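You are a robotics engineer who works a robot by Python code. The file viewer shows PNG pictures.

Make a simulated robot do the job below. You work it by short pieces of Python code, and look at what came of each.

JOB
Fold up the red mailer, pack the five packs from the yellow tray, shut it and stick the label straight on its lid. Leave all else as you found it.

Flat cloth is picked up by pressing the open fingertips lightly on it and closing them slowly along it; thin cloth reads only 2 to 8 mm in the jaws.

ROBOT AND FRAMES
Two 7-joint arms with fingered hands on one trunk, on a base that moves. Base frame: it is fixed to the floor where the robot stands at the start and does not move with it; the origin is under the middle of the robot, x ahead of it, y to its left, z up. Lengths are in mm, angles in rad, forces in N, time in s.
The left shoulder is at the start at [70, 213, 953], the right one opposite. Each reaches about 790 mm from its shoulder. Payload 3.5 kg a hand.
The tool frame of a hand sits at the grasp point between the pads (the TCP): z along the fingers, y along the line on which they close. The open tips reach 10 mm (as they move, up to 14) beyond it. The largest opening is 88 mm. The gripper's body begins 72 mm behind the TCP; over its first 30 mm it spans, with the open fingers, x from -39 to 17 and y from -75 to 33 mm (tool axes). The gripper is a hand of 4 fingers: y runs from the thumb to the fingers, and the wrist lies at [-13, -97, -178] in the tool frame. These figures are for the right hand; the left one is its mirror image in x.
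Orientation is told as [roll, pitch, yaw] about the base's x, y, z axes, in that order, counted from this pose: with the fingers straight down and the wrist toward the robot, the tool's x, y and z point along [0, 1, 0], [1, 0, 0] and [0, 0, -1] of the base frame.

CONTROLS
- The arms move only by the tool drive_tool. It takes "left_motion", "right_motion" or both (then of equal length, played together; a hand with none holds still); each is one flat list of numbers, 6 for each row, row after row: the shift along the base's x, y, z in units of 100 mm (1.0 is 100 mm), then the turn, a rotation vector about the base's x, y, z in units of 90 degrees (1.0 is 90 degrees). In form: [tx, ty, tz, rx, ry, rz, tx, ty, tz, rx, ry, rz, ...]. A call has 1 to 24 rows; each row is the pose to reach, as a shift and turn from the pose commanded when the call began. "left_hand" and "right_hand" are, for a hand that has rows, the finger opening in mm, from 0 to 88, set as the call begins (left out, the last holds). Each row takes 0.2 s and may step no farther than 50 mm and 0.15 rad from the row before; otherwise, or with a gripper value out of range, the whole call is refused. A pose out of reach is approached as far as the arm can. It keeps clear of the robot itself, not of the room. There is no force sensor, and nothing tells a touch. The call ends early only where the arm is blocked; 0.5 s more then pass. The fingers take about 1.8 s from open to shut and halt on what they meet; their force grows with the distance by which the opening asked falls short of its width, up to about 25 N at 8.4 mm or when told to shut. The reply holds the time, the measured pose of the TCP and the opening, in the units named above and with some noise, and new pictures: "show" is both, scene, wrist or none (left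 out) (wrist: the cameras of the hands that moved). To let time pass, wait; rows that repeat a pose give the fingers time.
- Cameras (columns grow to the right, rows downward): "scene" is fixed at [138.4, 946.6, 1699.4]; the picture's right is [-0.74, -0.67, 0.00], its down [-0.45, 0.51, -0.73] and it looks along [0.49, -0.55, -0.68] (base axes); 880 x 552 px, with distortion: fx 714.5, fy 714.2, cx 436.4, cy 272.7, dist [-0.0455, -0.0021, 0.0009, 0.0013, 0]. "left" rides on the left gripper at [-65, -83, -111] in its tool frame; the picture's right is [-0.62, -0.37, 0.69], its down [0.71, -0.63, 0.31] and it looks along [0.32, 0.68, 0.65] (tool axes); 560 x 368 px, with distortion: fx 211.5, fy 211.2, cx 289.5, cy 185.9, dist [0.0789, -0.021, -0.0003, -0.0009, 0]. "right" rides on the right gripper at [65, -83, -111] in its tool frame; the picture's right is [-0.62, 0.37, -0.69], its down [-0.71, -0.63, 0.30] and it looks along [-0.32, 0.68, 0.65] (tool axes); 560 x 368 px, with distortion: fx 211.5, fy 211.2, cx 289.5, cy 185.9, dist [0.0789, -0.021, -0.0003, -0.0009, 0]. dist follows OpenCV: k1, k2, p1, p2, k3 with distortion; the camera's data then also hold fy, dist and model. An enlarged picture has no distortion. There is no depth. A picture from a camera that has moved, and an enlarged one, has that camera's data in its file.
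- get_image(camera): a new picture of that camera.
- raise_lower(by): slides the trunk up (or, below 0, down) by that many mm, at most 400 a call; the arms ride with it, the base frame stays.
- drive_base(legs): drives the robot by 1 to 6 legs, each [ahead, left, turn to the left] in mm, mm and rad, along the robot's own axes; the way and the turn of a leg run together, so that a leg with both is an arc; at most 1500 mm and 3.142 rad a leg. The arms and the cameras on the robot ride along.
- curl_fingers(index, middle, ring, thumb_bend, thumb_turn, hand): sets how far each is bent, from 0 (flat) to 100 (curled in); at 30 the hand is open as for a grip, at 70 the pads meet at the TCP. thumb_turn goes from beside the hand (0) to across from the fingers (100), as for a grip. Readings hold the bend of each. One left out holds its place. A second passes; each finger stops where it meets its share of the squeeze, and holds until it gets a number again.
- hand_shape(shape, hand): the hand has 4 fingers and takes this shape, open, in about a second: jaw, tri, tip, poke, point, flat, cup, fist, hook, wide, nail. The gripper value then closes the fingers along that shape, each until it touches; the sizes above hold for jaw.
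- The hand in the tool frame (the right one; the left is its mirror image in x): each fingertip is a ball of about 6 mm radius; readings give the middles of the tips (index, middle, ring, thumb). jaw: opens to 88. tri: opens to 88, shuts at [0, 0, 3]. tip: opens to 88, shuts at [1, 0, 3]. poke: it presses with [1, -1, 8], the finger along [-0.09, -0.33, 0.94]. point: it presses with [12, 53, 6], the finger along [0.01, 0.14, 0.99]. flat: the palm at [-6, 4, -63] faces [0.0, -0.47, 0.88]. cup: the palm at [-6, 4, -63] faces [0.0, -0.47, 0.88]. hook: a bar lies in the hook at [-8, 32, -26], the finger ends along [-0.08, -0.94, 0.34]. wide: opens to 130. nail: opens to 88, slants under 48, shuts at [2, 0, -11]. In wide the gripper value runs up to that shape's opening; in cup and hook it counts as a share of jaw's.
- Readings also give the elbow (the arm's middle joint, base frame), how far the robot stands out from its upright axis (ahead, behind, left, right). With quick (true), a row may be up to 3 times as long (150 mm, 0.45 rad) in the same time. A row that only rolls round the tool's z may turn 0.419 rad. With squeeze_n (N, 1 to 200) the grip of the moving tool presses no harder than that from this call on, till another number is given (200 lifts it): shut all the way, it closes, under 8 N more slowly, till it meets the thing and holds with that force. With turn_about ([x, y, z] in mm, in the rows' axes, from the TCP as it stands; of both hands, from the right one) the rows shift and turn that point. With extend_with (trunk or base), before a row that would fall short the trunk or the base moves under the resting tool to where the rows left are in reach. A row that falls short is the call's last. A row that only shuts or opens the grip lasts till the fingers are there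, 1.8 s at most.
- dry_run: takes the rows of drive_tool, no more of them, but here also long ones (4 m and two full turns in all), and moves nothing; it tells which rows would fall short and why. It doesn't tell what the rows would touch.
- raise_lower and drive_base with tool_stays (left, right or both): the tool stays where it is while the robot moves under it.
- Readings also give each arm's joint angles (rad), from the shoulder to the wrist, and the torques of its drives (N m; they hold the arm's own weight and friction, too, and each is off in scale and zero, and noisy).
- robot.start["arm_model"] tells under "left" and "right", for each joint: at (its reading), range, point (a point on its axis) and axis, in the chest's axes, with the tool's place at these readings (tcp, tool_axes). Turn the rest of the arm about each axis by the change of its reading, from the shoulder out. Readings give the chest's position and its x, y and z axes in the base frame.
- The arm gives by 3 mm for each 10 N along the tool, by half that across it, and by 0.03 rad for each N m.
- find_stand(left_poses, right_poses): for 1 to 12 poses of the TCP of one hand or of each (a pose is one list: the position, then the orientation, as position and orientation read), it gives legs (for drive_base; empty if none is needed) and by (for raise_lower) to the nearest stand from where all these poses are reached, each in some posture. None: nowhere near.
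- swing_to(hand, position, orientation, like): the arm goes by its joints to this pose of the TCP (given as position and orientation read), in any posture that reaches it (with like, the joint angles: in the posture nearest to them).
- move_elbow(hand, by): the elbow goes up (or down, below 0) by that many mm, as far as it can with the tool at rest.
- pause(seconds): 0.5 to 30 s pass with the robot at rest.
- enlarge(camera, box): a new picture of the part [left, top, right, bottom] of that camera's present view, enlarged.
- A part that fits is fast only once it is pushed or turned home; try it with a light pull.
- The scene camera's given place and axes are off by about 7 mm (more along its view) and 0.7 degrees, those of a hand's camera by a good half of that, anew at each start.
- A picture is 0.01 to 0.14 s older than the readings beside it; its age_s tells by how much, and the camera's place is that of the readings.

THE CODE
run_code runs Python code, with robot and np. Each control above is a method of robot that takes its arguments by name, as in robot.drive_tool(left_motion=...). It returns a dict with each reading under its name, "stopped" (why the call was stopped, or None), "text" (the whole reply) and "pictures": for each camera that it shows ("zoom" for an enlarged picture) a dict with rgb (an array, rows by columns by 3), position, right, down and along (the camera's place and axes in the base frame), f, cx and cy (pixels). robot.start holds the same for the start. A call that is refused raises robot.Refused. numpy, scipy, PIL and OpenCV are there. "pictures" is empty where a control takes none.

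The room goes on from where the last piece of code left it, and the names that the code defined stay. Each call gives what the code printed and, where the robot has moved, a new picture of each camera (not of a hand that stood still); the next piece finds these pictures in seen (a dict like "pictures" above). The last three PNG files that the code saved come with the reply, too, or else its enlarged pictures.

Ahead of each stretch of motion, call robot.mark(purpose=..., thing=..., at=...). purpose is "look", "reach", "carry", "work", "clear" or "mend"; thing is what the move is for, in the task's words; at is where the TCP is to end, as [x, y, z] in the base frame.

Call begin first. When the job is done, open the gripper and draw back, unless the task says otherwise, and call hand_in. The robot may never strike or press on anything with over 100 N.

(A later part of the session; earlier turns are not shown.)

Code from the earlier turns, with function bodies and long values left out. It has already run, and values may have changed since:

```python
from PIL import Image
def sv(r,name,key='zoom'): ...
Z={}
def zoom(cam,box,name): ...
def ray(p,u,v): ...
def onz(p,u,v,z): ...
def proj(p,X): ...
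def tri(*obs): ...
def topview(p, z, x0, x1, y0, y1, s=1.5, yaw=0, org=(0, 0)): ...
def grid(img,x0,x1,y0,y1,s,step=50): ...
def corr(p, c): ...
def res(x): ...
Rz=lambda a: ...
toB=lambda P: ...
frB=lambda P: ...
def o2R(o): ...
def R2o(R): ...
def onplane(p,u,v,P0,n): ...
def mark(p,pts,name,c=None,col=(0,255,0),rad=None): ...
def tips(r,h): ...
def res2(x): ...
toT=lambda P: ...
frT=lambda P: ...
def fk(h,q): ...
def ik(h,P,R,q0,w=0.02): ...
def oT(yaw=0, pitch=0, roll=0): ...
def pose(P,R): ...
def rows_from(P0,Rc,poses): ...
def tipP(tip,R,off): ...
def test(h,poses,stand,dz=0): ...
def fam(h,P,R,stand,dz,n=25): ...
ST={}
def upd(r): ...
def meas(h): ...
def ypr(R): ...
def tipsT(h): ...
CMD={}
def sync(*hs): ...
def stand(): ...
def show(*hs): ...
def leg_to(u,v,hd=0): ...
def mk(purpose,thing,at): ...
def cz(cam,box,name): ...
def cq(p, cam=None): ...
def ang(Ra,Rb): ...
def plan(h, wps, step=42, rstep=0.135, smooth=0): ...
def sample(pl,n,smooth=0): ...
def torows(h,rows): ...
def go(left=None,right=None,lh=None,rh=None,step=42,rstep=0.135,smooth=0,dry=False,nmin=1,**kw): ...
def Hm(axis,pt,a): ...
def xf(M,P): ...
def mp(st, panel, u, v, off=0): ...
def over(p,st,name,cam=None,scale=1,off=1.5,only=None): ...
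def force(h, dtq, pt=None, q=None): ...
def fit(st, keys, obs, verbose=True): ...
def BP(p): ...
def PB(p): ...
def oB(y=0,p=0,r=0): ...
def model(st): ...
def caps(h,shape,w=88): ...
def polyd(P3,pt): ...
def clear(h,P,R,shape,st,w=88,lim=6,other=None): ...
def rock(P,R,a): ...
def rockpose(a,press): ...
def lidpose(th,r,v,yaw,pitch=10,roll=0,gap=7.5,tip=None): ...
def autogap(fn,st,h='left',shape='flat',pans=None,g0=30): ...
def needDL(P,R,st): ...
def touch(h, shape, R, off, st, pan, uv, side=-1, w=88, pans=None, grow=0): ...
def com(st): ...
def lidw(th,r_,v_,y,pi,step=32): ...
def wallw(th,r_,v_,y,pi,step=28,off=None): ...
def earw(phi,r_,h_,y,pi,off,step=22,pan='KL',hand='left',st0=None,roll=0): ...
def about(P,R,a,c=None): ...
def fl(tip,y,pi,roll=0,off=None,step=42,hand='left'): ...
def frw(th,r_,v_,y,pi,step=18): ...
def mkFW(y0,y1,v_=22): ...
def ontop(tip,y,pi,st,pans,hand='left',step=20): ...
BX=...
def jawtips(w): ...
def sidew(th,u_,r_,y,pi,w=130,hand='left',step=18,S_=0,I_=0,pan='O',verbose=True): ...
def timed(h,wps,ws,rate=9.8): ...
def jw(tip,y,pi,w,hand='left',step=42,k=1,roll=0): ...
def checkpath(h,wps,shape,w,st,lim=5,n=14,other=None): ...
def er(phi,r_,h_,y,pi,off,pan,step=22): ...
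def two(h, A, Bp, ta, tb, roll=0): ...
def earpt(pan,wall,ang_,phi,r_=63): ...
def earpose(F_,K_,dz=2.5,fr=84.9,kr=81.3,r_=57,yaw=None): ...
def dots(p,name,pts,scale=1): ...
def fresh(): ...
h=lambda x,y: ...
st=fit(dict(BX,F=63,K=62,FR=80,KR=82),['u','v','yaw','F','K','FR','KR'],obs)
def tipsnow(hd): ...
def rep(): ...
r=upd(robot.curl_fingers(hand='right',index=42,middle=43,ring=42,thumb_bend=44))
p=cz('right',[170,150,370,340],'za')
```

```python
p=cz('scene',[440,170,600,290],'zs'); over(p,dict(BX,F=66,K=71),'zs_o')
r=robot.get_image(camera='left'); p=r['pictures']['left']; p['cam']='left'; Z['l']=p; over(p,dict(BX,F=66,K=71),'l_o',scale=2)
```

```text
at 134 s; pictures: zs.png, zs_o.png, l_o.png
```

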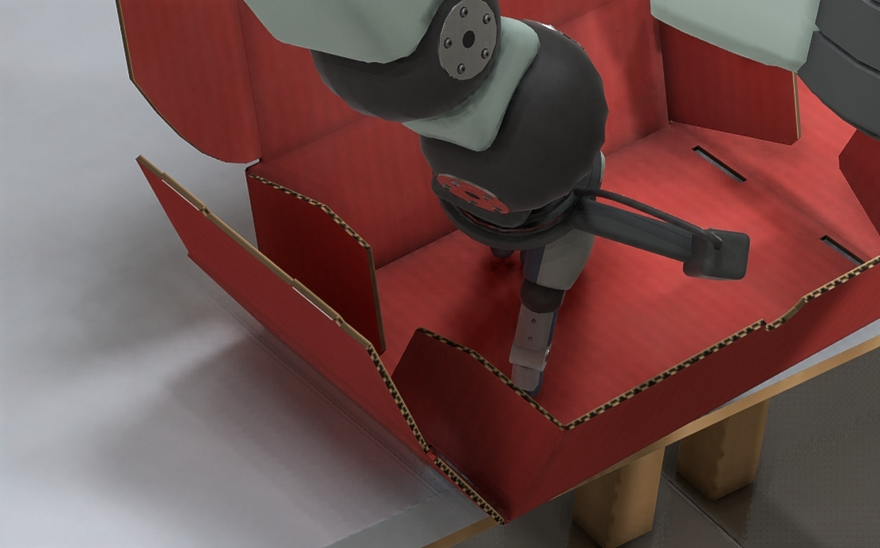

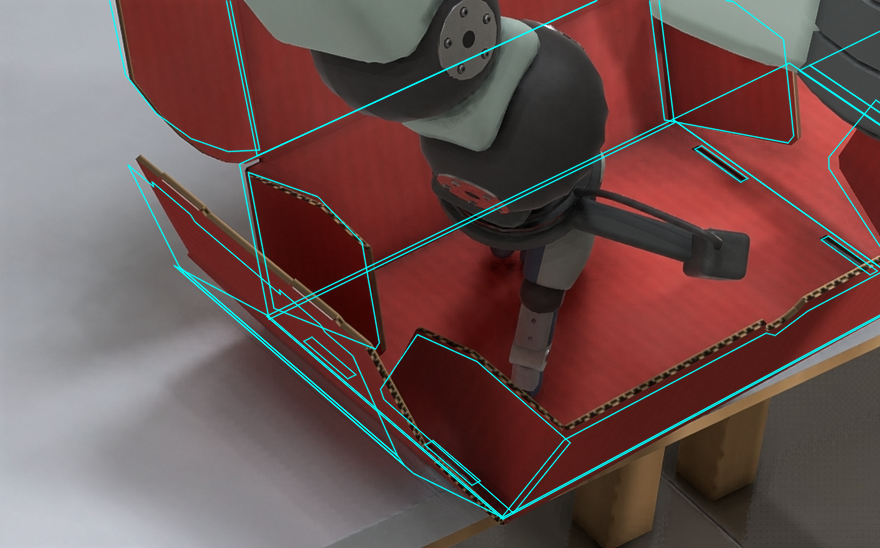

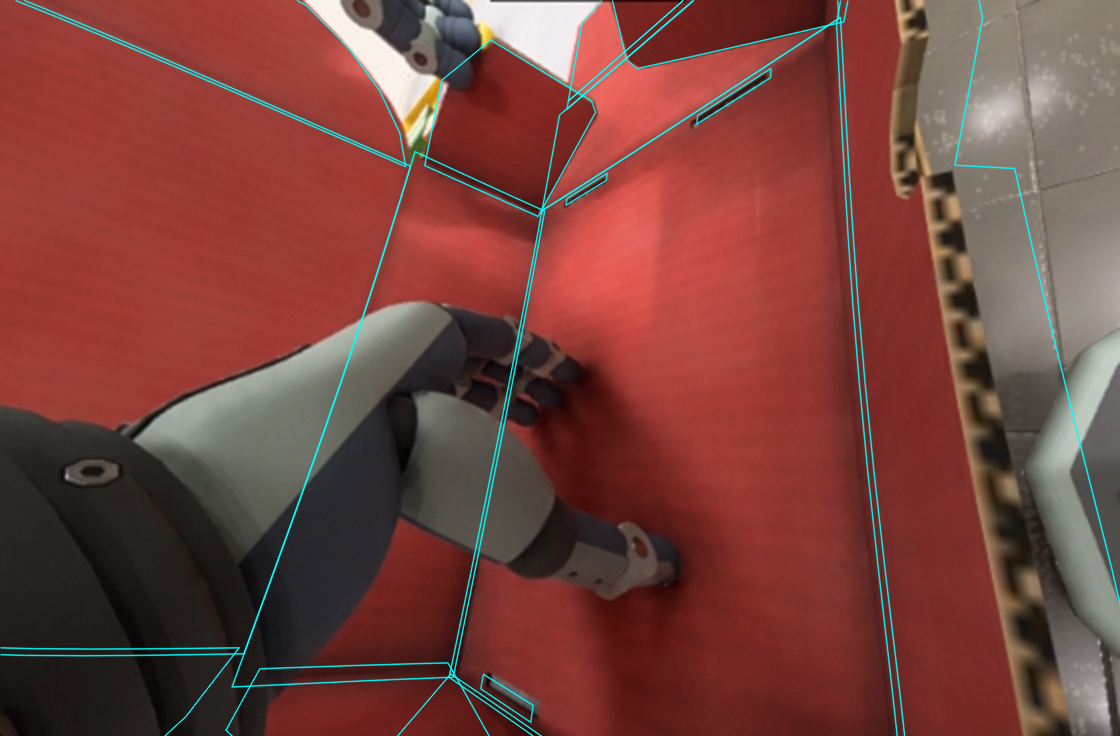

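```python
s=Z['zs']; l=Z['l']
obs=[(s,'F',(-149.3,119,0),(567,428)),(s,'FL',(-132,189.5,0),(418,330)),(s,'FL',(-145,164,0),(472,352)),
(s,'KL',(131.5,189.5,0),(370,247)),(s,'KL',(85,189.5,0),(383,350)),(s,'KL',(146,116,0),(250,174)),
(s,'IL',(71,271,0),(139,158)),(s,'IL',(-70.5,271,0),(371,347)),(s,'IL',(-70.5,200.5,0),(428,448)),(s,'OL',(-77.5,194,0),(437,460)),(s,'OL',(78,194,-1.5),(190,257)),
(s,'base',(-78,119.3,0),(503,521)),(s,'base',(40.5,-114.3),(720,163)),(s,'base',(78,-119.3),(670,123)),(s,'F',(-138,0,0),(770,327)),
(l,'F',(-138,0,0),h(905,192)),(l,'base',(40.5,-114.3),h(586,191)),(l,'base',(-40.5,-114.3),h(730,99)),(l,'base',(40.5,114.3),h(508,700)),(l,'base',(78,119.3),h(452,677))]
st2=fit(dict(BX,F=71,K=71,OL=52),['u','v','yaw','F','K','FL','KL','OL','SL'],obs)
over(s,st2,'zs_o')
for F_ in (66,70,74,80,90):
    x=PB(mp(dict(st2,F=F_),'FL',-81,186,-1.5)); y=PB(mp(dict(st2,F=F_),'FL',-85,189.5,-1.5))
    Mi=np.linalg.inv(model(st2)['OL'][0]); print(F_,x.round(1),xf(Mi,BP(x)).round(1),xf(Mi,BP(y)).round(1))
```

```text
{'u': -105.5, 'v': -85.1, 'yaw': 4.4, 'F': 72.9, 'K': 72.1, 'D': -1, 'DL': 10.9, 'roll': 0, 'KL': 92.4, 'T': 0.0, 'tilt': 0, 'FL': 79.6, 'OL': 54.1, 'SL': 5.3, 'IL': 6, 'FR': 84.9, 'KR': 81.3} 
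res mm [[-2.4, 0.0], [-0.6, -0.5], [0.1, -0.2], [-0.7, 0.7], [0.7, -0.6], [-0.5, 1.8], [0.2, -0.1], [-0.4, -0.2], [-3.4, -2.5], [-0.2, -0.5], [-0.6, -0.3], [2.6, 1.2], [-0.1, 0.1], [0.2, -1.7], [0.4, -1.0], [0.9, -4.5], [-0.7, -0.4], [0.1, -1.0], [0.6, 0.2], [-0.1, 2.1]]
66 [-19.6 129.6  32.9] [-16.6 150.5  11.5] [-15.1 154.9  14. ]
70 [-17.6 129.7  28.6] [-14.6 146.9   8.9] [-12.7 151.3  11.3]
74 [-15.9 129.7  24.1] [-12.9 143.3   6.3] [-10.7 147.5   8.6]
80 [-14.  129.7  17.2] [-11.  137.7   2.3] [ -8.3 141.7   4.4]
90 [-12.5 129.7   5.3] [ -9.4 128.1  -4.7] [ -6.  131.7  -2.9]
at 134 s; pictures: zs_o.png
```

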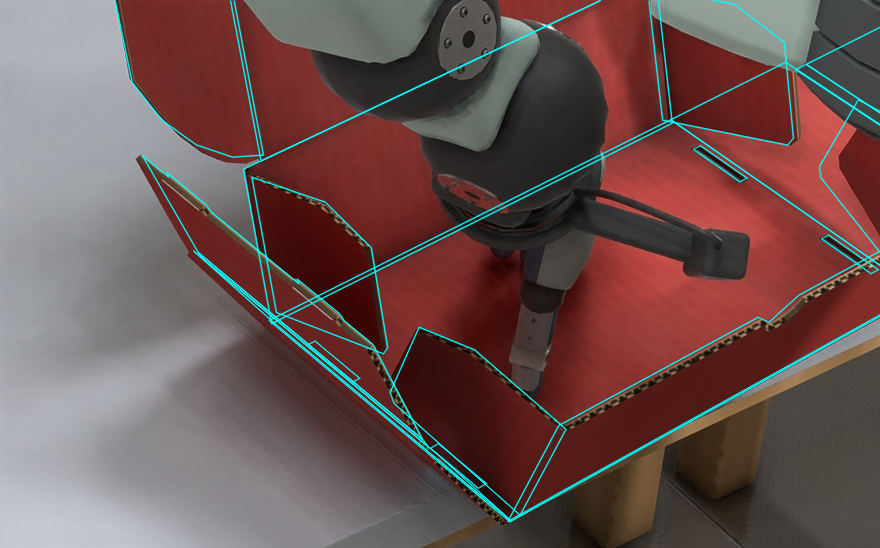

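```python
BX.update(u=-105.5,v=-85.1,yaw=4.4,OL=53,SL=7,FL=80,KL=92,F=73,K=72)
P0,Re=CMD['right']; y0,p0,_=ypr(Re)
go(right=[(P0+[1,0,-5],oT(y0,p0-2),3)]); rep()
p=cz('right',[170,150,370,340],'za')
```

```text
[[35.4, -111.4, 78.9], [28.0, -126.6, 81.9], [38.0, -140.1, 83.4], [-53.2, -127.3, 84.3]] [42.0, 50.0, 42.0, 36.0, 100.0] [9.07, -0.34, 1.59, 0.16, -0.68, -0.1, 0.13] [  -1.4 -119.7   83.7] [   0.5 -122.2   79.4] [[5.5, 37.3, 4.3], [-9.1, 28.8, 1.4], [-23.3, 37.7, -0.1], [-3.8, -52.3, 0.1]]
at 135 s; pictures: scene, right, za.png
```

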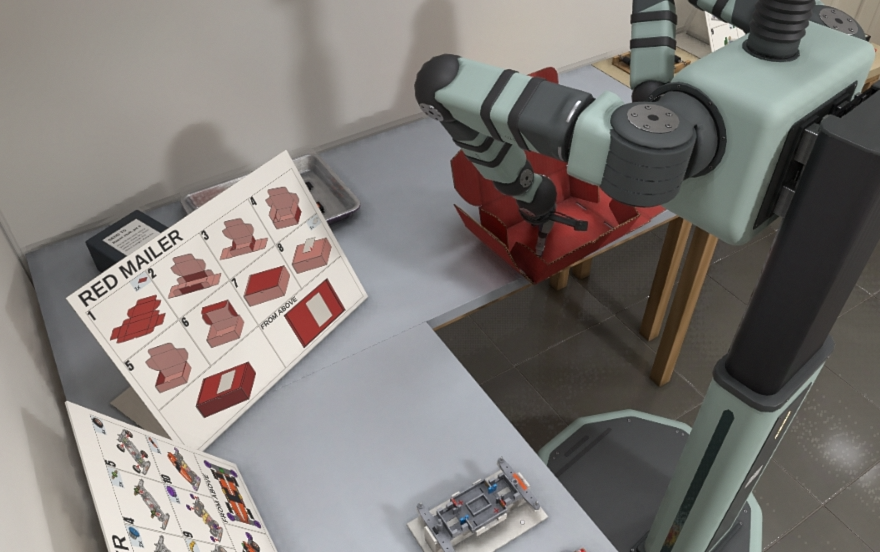

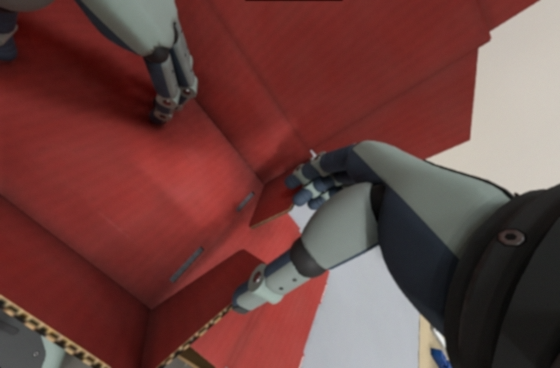

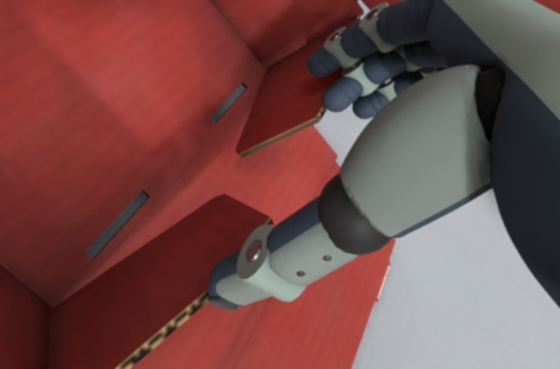

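```python
r=upd(robot.curl_fingers(hand='right',index=48,middle=50,ring=48,thumb_bend=50)); rep()
print(PB(tipsnow('right')).round(1).tolist())
p=cz('right',[170,150,370,340],'za')
p=cz('scene',[440,170,600,290],'zs'); over(p,dict(BX,F=80,K=80),'zs_o')
```

```text
[[28.9, -112.2, 76.2], [26.3, -125.2, 78.2], [30.8, -140.5, 80.9], [-36.1, -118.4, 78.1]] [48.0, 53.0, 48.0, 45.0, 98.0] [10.86, -0.81, 1.27, -0.24, 0.32, 0.41, 0.17] [  -0.6 -119.3   81. ] [   0.5 -122.2   79.4] [[4.9, 30.0, 4.3], [-7.9, 26.5, 2.4], [-23.4, 29.8, -0.4], [3.4, -35.3, 3.5]]
[[29.0, -114.0, 74.7], [25.8, -127.0, 76.7], [31.2, -142.2, 78.7], [-36.1, -120.3, 76.7]]
at 136 s; pictures: scene, right, za.png, zs.png, zs_o.png
```

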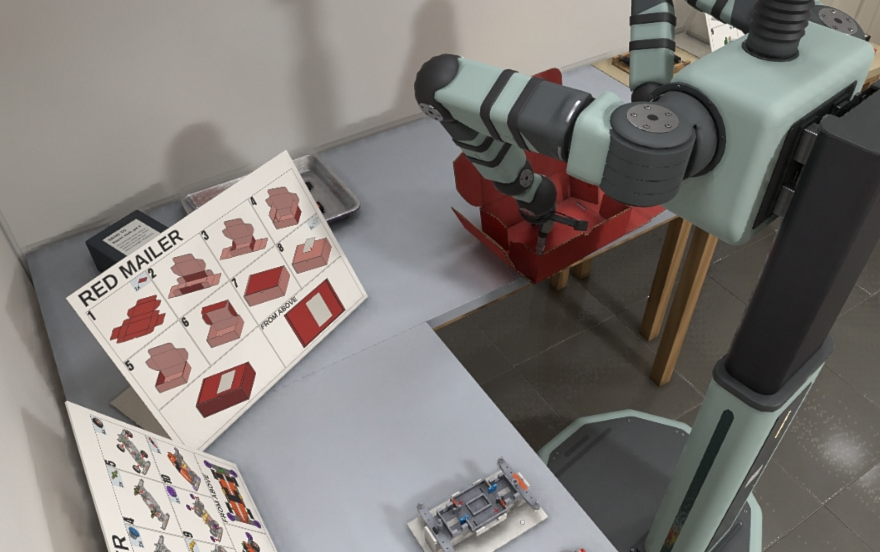

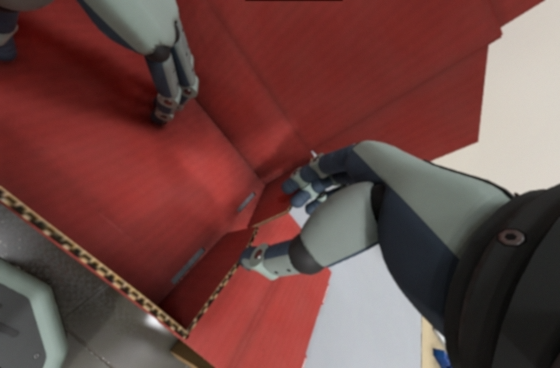

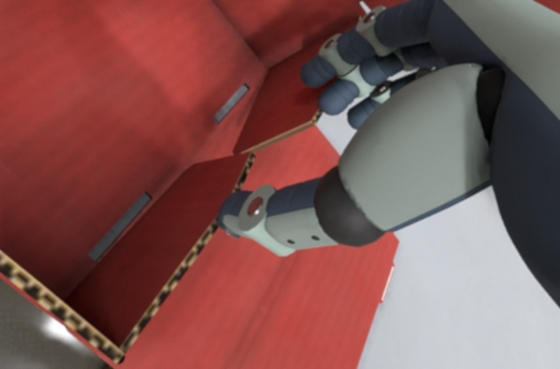

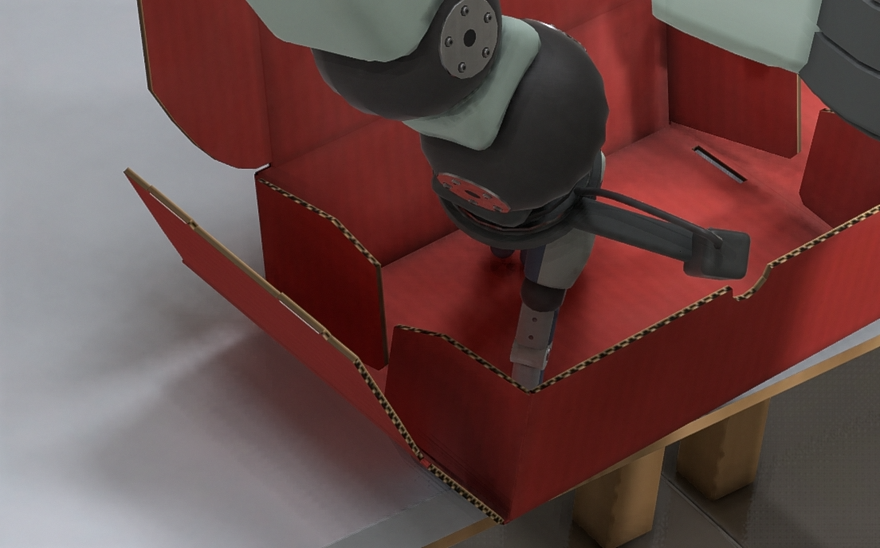

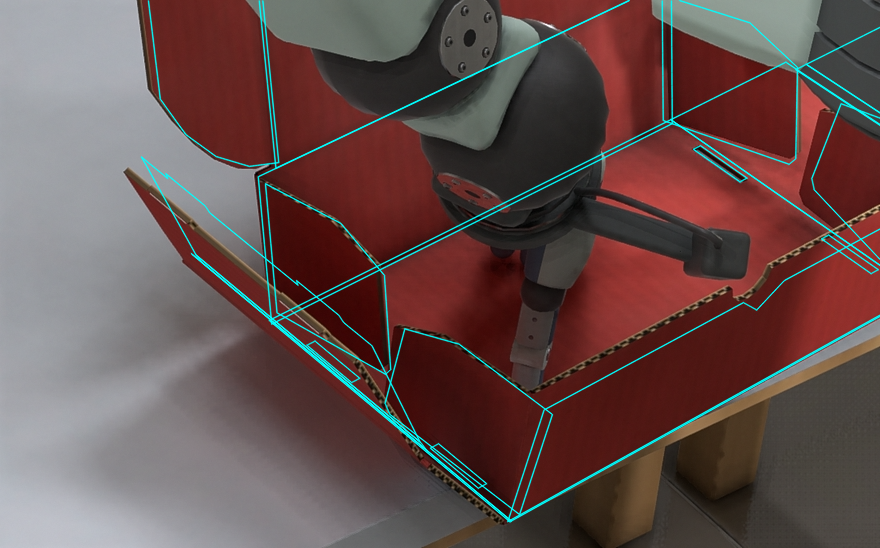

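```python
P0,Re=CMD['right']; y0,p0,_=ypr(Re)
off=np.array([3.4,-35.3,3.5]); Rn=oT(y0,p0-6)
Pn=P0+Re@off-Rn@off+[0,0,-1.5]
print(go(right=[(Pn,Rn,2)],dry=True))
go(right=[(Pn,Rn,2)]); rep()
r=upd(robot.curl_fingers(hand='right',index=54,middle=57,ring=54)); rep()
p=cz('right',[170,150,370,340],'za')
p=cz('scene',[440,170,600,290],'zs'); over(p,dict(BX,F=90,K=86),'zs_o')
```

```text
3 rows: every row is in reach
True
[[25.9, -113.7, 69.2], [17.9, -125.8, 72.2], [28.3, -141.9, 74.0], [-24.7, -117.2, 79.4]] [48.0, 57.0, 48.0, 50.0, 98.0] [11.45, -0.07, 1.27, -2.93, 0.16, 0.83, 0.08] [  -3.  -120.6   76.9] [   0.6 -122.2   74.1] [[4.9, 30.0, 4.3], [-6.6, 20.9, 2.3], [-23.4, 29.8, -0.4], [5.0, -21.6, 0.0]]
[[21.1, -113.8, 68.5], [15.8, -128.5, 70.6], [24.8, -144.1, 72.1], [-23.0, -117.8, 77.8]] [54.0, 60.0, 54.0, 50.0, 98.0] [12.36, -0.2, 1.59, -0.91, 0.23, 0.45, 0.1] [  -1.2 -121.3   75.3] [   0.6 -122.2   74.1] [[5.9, 23.4, 4.1], [-8.4, 16.9, 2.8], [-24.6, 24.5, 0.3], [5.0, -21.6, 0.0]]
at 138 s; pictures: scene, right, za.png, zs.png, zs_o.png
```

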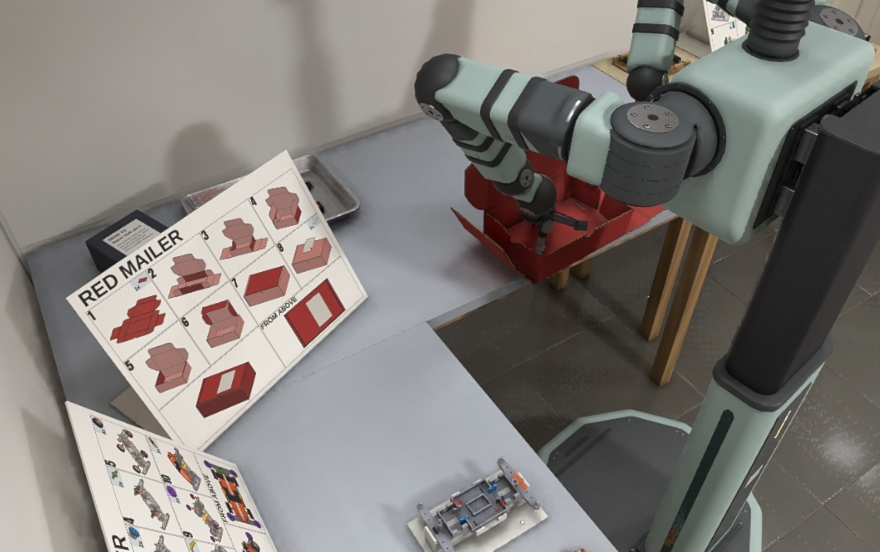

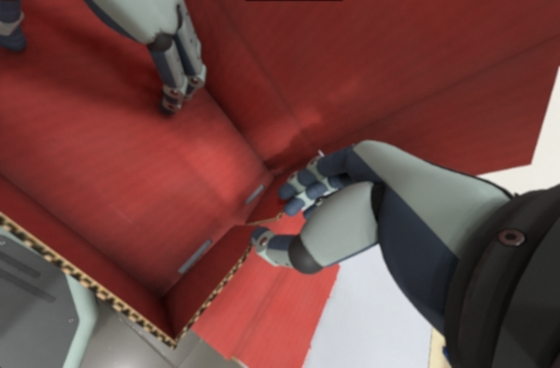

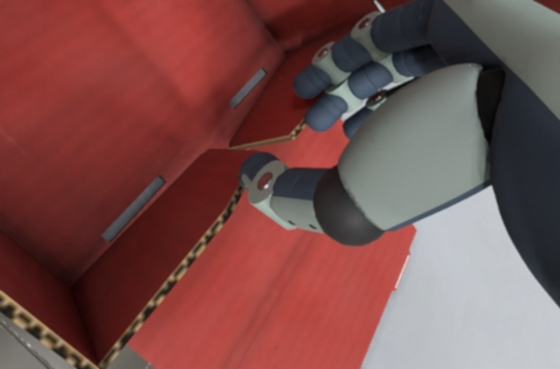

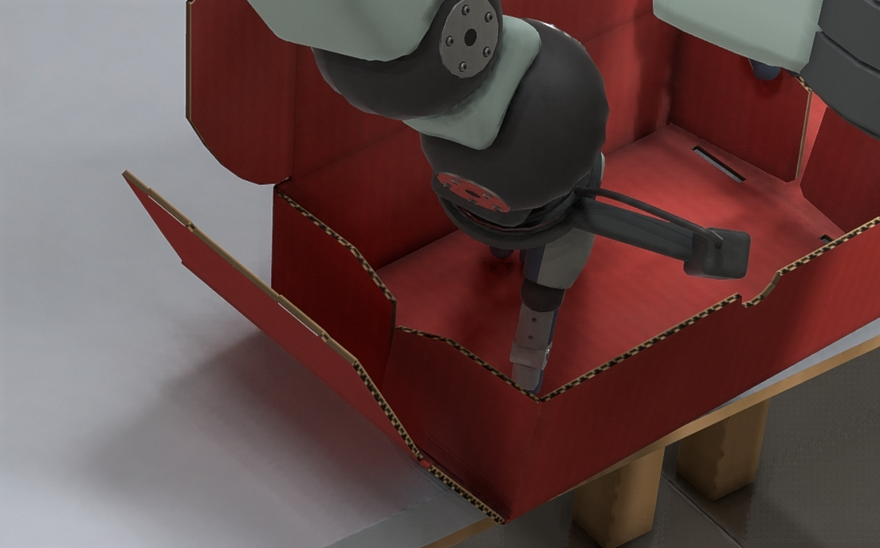

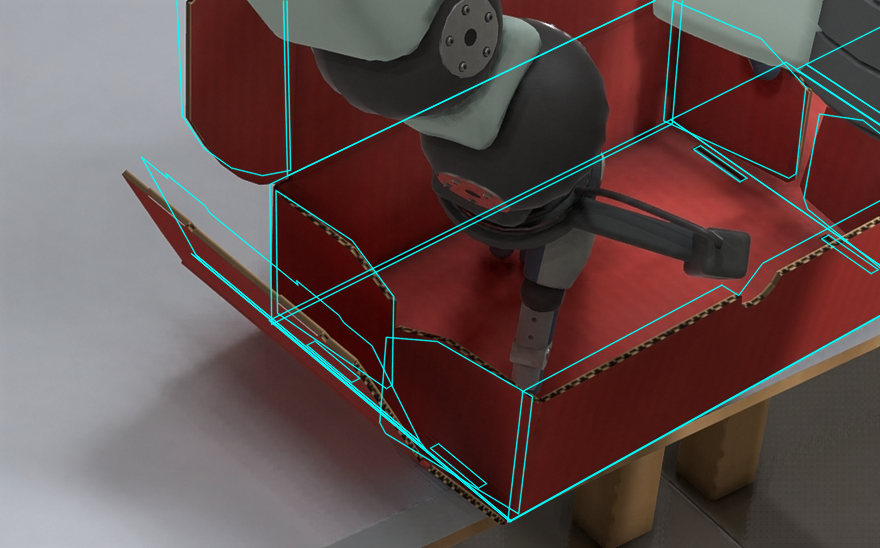

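```python
p=cz('right',[215,180,335,275],'za'); over(p,dict(BX,F=84,K=87,FR=89,KR=80),'za_o',scale=2,off=0,only=('FR','KR','base'))
dots(p,'za_o',[(t,(255,255,0),6) for t in tipsT('right')],2)
p=cz('left',[200,0,380,110],'zl'); over(p,dict(BX,F=84,K=87,FR=89,KR=80),'zl_o',scale=2,off=0,only=('FR','KR','base'))
```

```text
at 138 s; pictures: za_o.png, zl.png, zl_o.png
```

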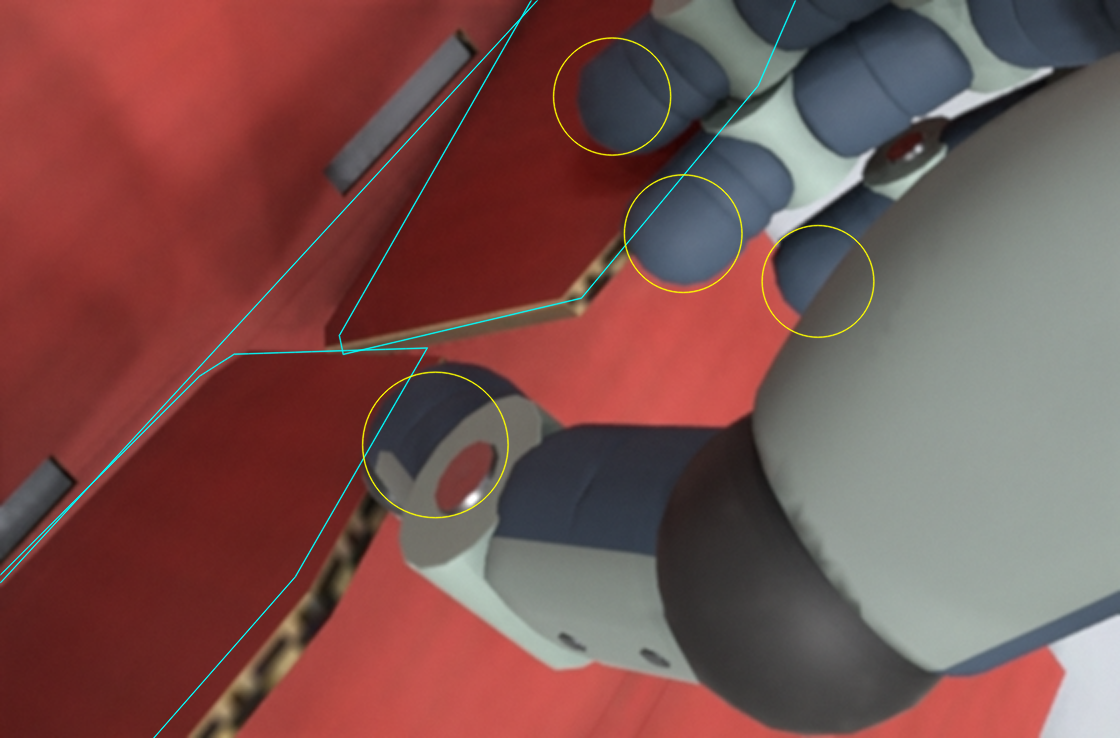

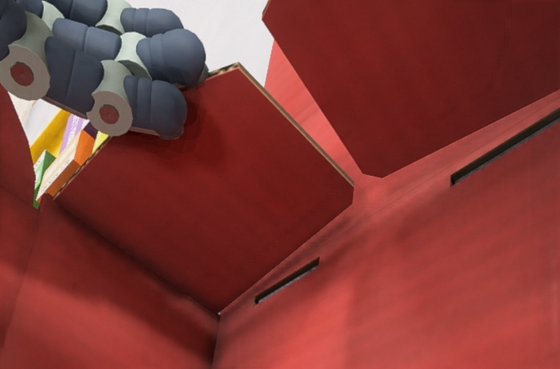

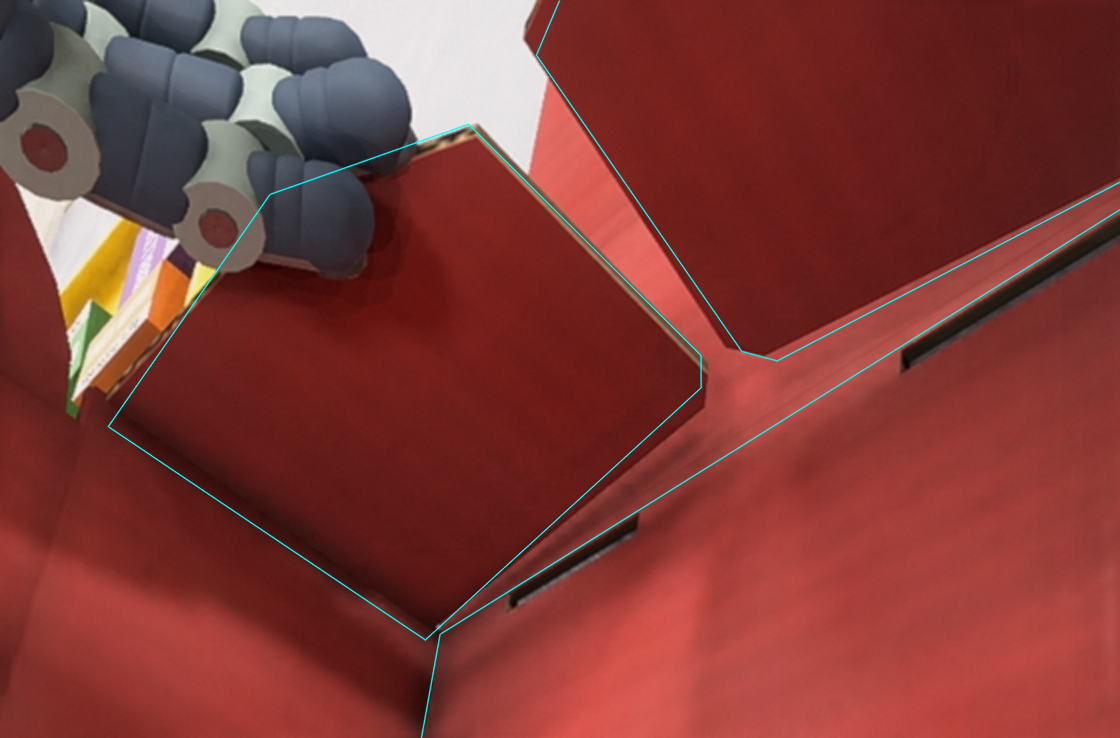

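```python
s=Z['zs']
obs=[(s,'F',(-149.3,119,0),(540,400)),(s,'FL',(-132,189.5,0),(398,327)),(s,'FL',(-145,164,0),(443,338)),
(s,'KL',(131.5,189.5,0),(394,300)),(s,'KL',(146,116,0),(277,191)),(s,'KL',(146,164,0),(354,248)),
(s,'IL',(71,271,0),(125,173)),(s,'IL',(-70.5,271,0),(357,362)),(s,'OL',(-77.5,194,0),(432,470)),(s,'OL',(78,194,-1.5),(182,262)),
(s,'DL',(215,173,0),(189,119)),(s,'DL',(154,108,0),(288,180)),(s,'KR',(131.5,-189.5,0),(810,90)),(s,'KR',(85,-189.5,0),(799,180))]
st2=fit(dict(BX,F=84,K=87,OL=48),['F','K','FL','KL','OL','SL','DL','KR'],obs)
BX.update({k:st2[k] for k in ['F','K','FL','KL','OL','SL','DL','KR']}); BX['FR']=88
def rollpose(hand,O,a,d,pi,w,u_=4,step=14,verbose=True):
    n='L' if hand=='left' else 'R'; sg=1 if hand=='left' else -1
    R=oB(-90*sg,pi); st=dict(BX); st['O'+n]=O; st['S'+n]=a/2; st['I'+n]=a/2
    if O>60: st['F'+n]=max(st['F'+n],O); st['K'+n]=max(st['K'+n],O)
    off=jawtips(w)[1]*[sg,1,1]
    P,b=touch(hand,'jaw',R,off,st,'I'+n,(u_,sg*(200.5+d)),w=w,pans=('I'+n,))
    oh='right' if hand=='left' else 'left'
    if verbose: print(O,a,b[1],round(b[0],1),'TCP',PB(P).round(0),'mid',PB(P+R@off).round(0),'thumb',PB(P+R@jawtips(w)[3]).round(0),clear(hand,P,R,'jaw',st,w=w,lim=4,other=(*meas(oh),oh,'jaw',ST[oh+'_gripper_width'])))
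    return (P,R,step)
a0=BX['SL']+BX['IL']
path=[(BX['OL'],a0,53,26),(62,26,52,25),(75,45,50,24),(85,70,48,23),(89,90,46,22),(89,112,44,19),(89,135,41,14)]
RL=[rollpose('left',O,a,d,pi,54) for O,a,d,pi in path]
Ps,Rs,_=RL[0]
wl=[(BP([2,36,60]),oB(-55,0)),(BP([0,70,130]),oB(-70,8)),(BP([-4,160,160]),oB(-85,18)),(BP([-4,250,150]),oB(-90,24)),(Ps+BP([0,16,0])-BP([0,0,0]),Rs,25)]
checkpath('left',wl,'jaw',62,BX,lim=8,n=24,other=(*meas('right'),'right','jaw',30))
print(go(left=wl+RL,dry=True))
```

```text
{'u': -105.5, 'v': -85.1, 'yaw': 4.4, 'F': 85.4, 'K': 87.9, 'D': -1, 'DL': 12.0, 'roll': 0, 'KL': 92.9, 'T': 0.0, 'tilt': 0, 'FL': 82.9, 'OL': 51.0, 'SL': 5.6, 'IL': 6, 'FR': 84.9, 'KR': 81.3} 
res mm [[-2.1, 0.5], [-0.2, 1.1], [2.0, 1.0], [0.5, 1.3], [-0.4, 1.2], [-0.1, -0.7], [0.3, -0.3], [-0.6, 0.0], [-0.9, -1.3], [0.1, 0.7], [-0.3, 0.7], [1.3, -3.6], [-0.1, 0.6], [-0.7, -1.6]]
51.0 11.6 middle 11.2 TCP [ -5. 236.  97.] mid [  4. 204. 108.] thumb [ -5. 264.  79.] {'index/IL': 0, 'middle/IL': 0, 'ring/IL': 0}
62 26 middle 7.5 TCP [ -5. 197. 116.] mid [  4. 165. 126.] thumb [ -5. 225.  99.] {'index/IL': 0, 'middle/IL': 0, 'ring/IL': 1}
75 45 middle 7.5 TCP [ -5. 151. 119.] mid [  4. 119. 128.] thumb [ -5. 180. 102.] {'index/IL': 0, 'middle/IL': 0, 'ring/IL': 3}
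85 70 middle 7.5 TCP [ -5. 114. 101.] mid [  4.  82. 109.] thumb [ -5. 143.  84.] {'index/IL': 0, 'middle/IL': 0, 'ring/IL': 4}
89 90 middle 7.5 TCP [ -5. 102.  82.] mid [ 4. 70. 90.] thumb [ -5. 131.  66.] {'thumb/OL': 3, 'index/IL': 0, 'middle/IL': 0, 'ring/IL': 3}
89 112 middle 7.5 TCP [ -5. 104.  65.] mid [ 4. 71. 72.] thumb [ -5. 134.  51.] {'index/IL': 0, 'middle/IL': 0, 'ring/IL': 3}
89 135 thumb 63.2 TCP [-5. 74. 93.] mid [ 4. 41. 96.] thumb [ -5. 105.  81.] {'thumb/SL': 3, 'thumb/IL': 0}
left 21 [ -4.4 251.1 118.2] {'index/IL': 7, 'middle/IL': 7}
27 rows: every row is in reach
True
at 138 s; pictures: scene
```

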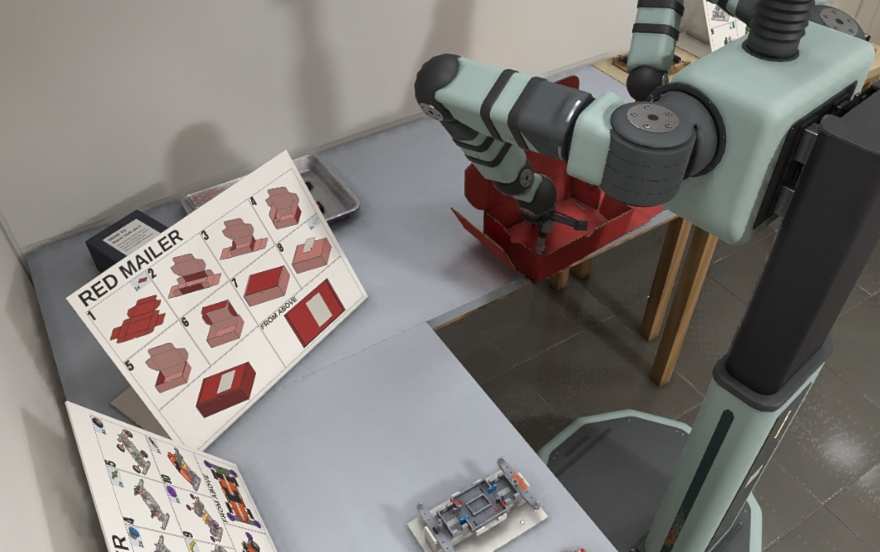

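```python
P0,Re=CMD['right']; y0,p0,_=ypr(Re)
wr=[(P0+Rz(np.radians(BX['yaw']))@[3,0,-0.2],oT(y0,p0+9))]
mk('reach','left side wall of the red mailer',wl[-1][0])
go(left=wl,right=wr,lh=54,smooth=1); rep(); show('left')
p=cz('scene',[420,130,640,300],'zs'); over(p,dict(BX,F=88,K=85),'zs_o')
```

```text
[[26.6, -111.7, 72.7], [24.5, -126.2, 72.6], [29.6, -142.1, 76.8], [-16.3, -115.8, 76.6]] [54.0, 57.0, 54.0, 50.0, 98.0] [10.63, -0.91, 1.28, 0.89, 0.24, 0.11, 0.12] [   3.6 -119.2   75.9] [   3.6 -122.2   73.9] [[5.9, 23.4, 4.1], [-8.5, 20.3, 4.1], [-24.7, 24.4, -0.1], [4.7, -19.5, -1.4]]
left P [-128.9  165.2   98.5] ypr [-85.6  25.8  -0.1] err [ 0.6 -0.4  1.3] rot [ 0.2  0.1 -0. ] w 57.1 elbow [-281.5  352.6  464.3]
   tips [[-131.5, 133.7, 109.3], [-117.7, 135.0, 110.4], [-103.7, 136.7, 113.8], [-131.3, 193.9, 81.4]] tq [9.24, -2.04, 2.68, -0.86, -0.54, -0.27, 0.01]
at 142 s; pictures: scene, right, left, zs.png, zs_o.png
```

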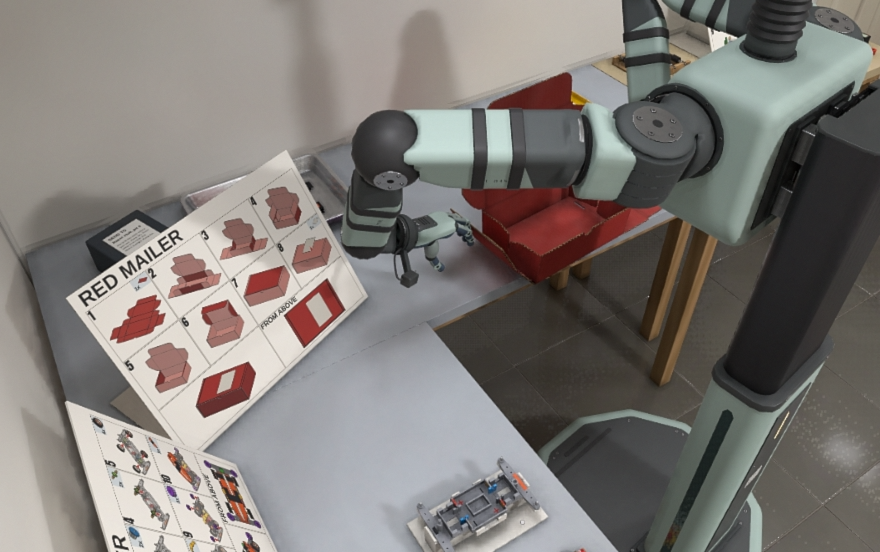

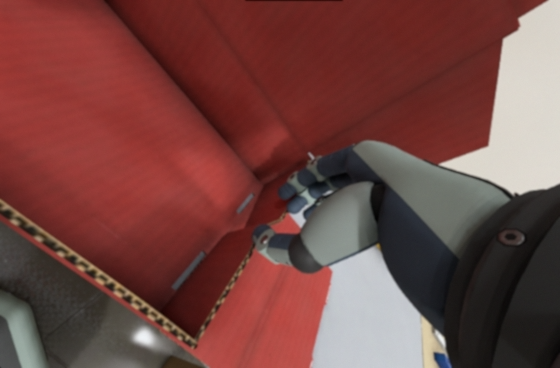

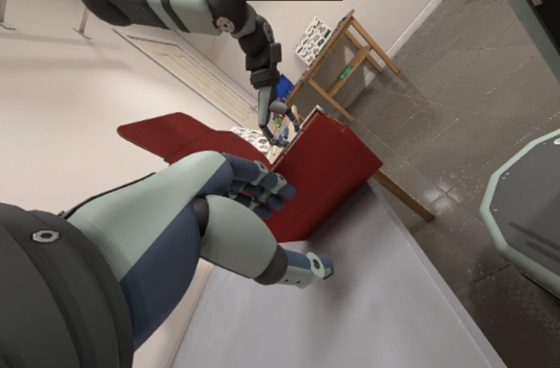

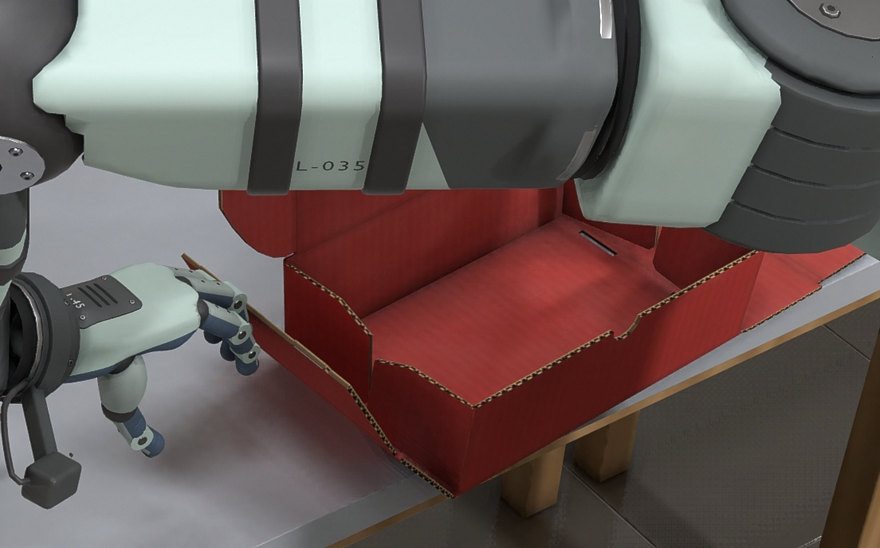

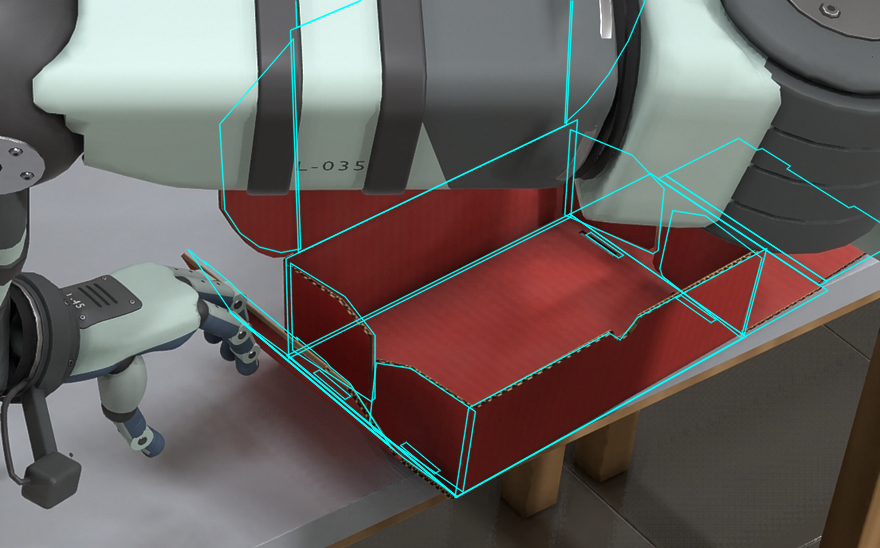

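```python
s=Z['zs']
obs=[(s,'F',(-149.3,119,0),(474,405)),(s,'FL',(-132,189.5,0),(378,361)),(s,'F',(-138,0,0),(622,334)),
(s,'KL',(131.5,189.5,0),(371,333)),(s,'KL',(146,116,0),(287,264)),
(s,'IL',(71,271,0),(184,256)),(s,'IL',(-70.5,271,0),(350,386)),(s,'OL',(-77.5,194,0),(401,461)),
(s,'DL',(215,173,0),(221,205)),(s,'base',(40.5,-114.3),(598,243)),(s,'base',(-78,119.3,0),(454,496)),(s,'base',(78,-119.3),(563,214)),(s,'base',(-78,-119.3,-1.5),(742,332)),(s,'OR',(-77.5,-194,0),(821,284))]
st2=fit(dict(BX,F=88,K=85),['u','v','yaw','F','K','FL','KL','OL','SL','DL'],obs)
for pt in [(215,173),(193,161),(175,145),(161,126)]: print(PB(mp(st2,'DL',*pt,1.5)).round(1), PB(mp(st2,'IL',71,250)).round(1))
p=cz('left',[100,90,400,280],'zl'); over(p,st2,'zl_o',scale=2)
```

```text
{'u': -102.4, 'v': -86.0, 'yaw': 5.5, 'F': 88.1, 'K': 84.2, 'D': -1, 'DL': 12.0, 'roll': 0, 'KL': 92.3, 'T': 0.0, 'tilt': 0, 'FL': 84.8, 'OL': 48.8, 'SL': 8.3, 'IL': 6, 'FR': 88, 'KR': 81.3} 
res mm [[-0.8, 0.6], [-0.2, -0.3], [-0.6, 1.2], [0.1, 0.1], [-0.8, -0.8], [0.1, -0.5], [-0.1, 0.6], [-0.3, -0.2], [-0.5, 1.4], [0.5, -1.7], [2.6, 0.1], [0.2, -2.7], [-0.5, 1.2], [0.3, 0.6]]
[ 77.8 171.6 140.3] [ 70.3 194.6 108.2]
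[ 77.9 159.9 118.1] [ 70.3 194.6 108.2]
[ 79.4 144.2  99.8] [ 70.3 194.6 108.2]
[ 82.  125.7  85.5] [ 70.3 194.6 108.2]
at 142 s; pictures: zl.png, zl_o.png
```

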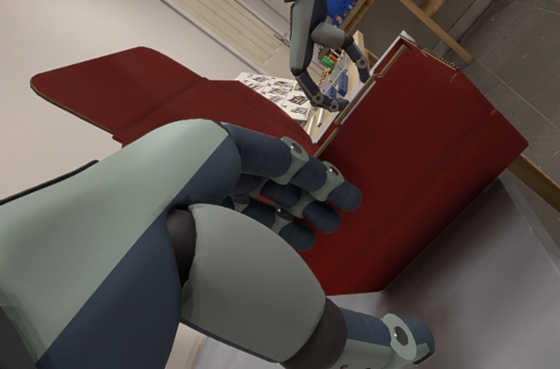

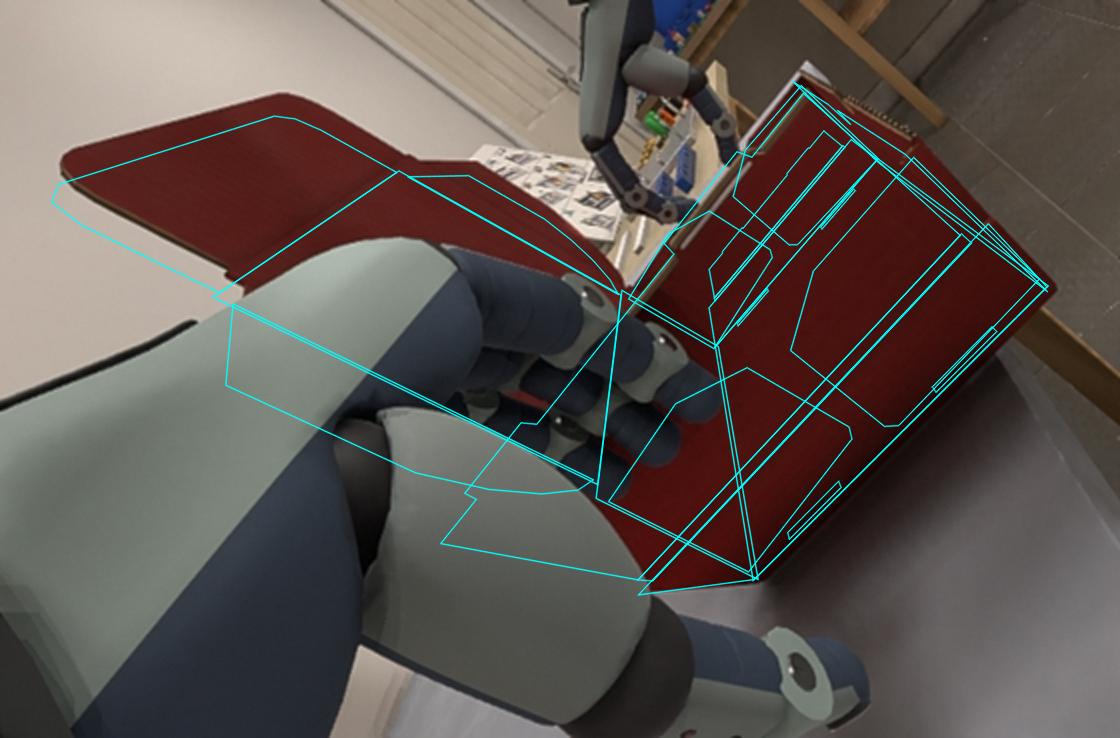

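```python
BX.update(st2); BX['D']=2
a0=BX['SL']+BX['IL']
path=[(BX['OL'],a0,53,26),(62,27,52,25),(75,46,50,24),(84,70,48,23),(88,90,46,22)]
RL=[rollpose('left',O,a,d,pi,54) for O,a,d,pi in path]
mk('work','left side wall of the red mailer, rolled over the ears',RL[-1][0])
go(left=RL,smooth=0); rep(); show('left'); print(PB(tipsT('left')).round(1))
p=cz('scene',[420,130,640,300],'zs'); over(p,dict(BX,OL=88,SL=45,IL=45,FL=90),'zs_o')
```

```text
48.8 14.3 middle 11.1 TCP [ -5. 238.  96.] mid [  4. 206. 106.] thumb [ -5. 266.  78.] {'index/IL': 0, 'middle/IL': 0, 'ring/IL': 0}
62 27 middle 7.5 TCP [ -5. 196. 117.] mid [  4. 164. 126.] thumb [ -5. 224.  99.] {'index/IL': 0, 'middle/IL': 0, 'ring/IL': 2}
75 46 middle 7.5 TCP [ -5. 150. 118.] mid [  4. 118. 128.] thumb [ -5. 179. 101.] {'index/IL': 0, 'middle/IL': 0, 'ring/IL': 3}
84 70 middle 7.5 TCP [ -5. 116. 101.] mid [  4.  84. 110.] thumb [ -5. 145.  85.] {'index/IL': 0, 'middle/IL': 0, 'ring/IL': 4}
88 90 middle 7.5 TCP [ -5. 104.  82.] mid [ 4. 71. 91.] thumb [ -5. 133.  66.] {'thumb/OL': 4, 'index/IL': 0, 'middle/IL': 0, 'ring/IL': 3}
[[21.7, -111.1, 72.6], [20.7, -125.9, 74.0], [24.1, -141.7, 76.7], [-21.2, -114.5, 76.5]] [54.0, 56.0, 54.0, 50.0, 98.0] [10.29, -0.91, 1.2, 0.4, 0.25, 0.14, 0.11] [  -1.5 -118.2   75.8] [  -1.7 -121.1   73.9] [[5.9, 23.4, 4.1], [-8.8, 21.7, 2.6], [-24.7, 24.4, -0.1], [4.7, -19.5, -1.4]]
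left P [-117.8   16.2   85. ] ypr [-84.5  22.3  -0.1] err [-0.8 -0.5  2.6] rot [-0.3  0.  -0.1] w 56.5 elbow [-217.5  298.9  460.6]
   tips [[-120.0, -16.4, 94.9], [-104.8, -13.3, 94.2], [-91.9, -12.7, 98.5], [-120.7, 45.8, 69.6]] tq [9.72, -0.44, 2.73, 0.4, -0.53, -0.2, -0.04]
[[-10.8  71.   94.9]
 [  4.6  72.6  94.2]
 [ 17.5  72.   98.5]
 [ -5.6 133.   69.6]]
at 145 s; pictures: scene, left, zs.png, zs_o.png
```

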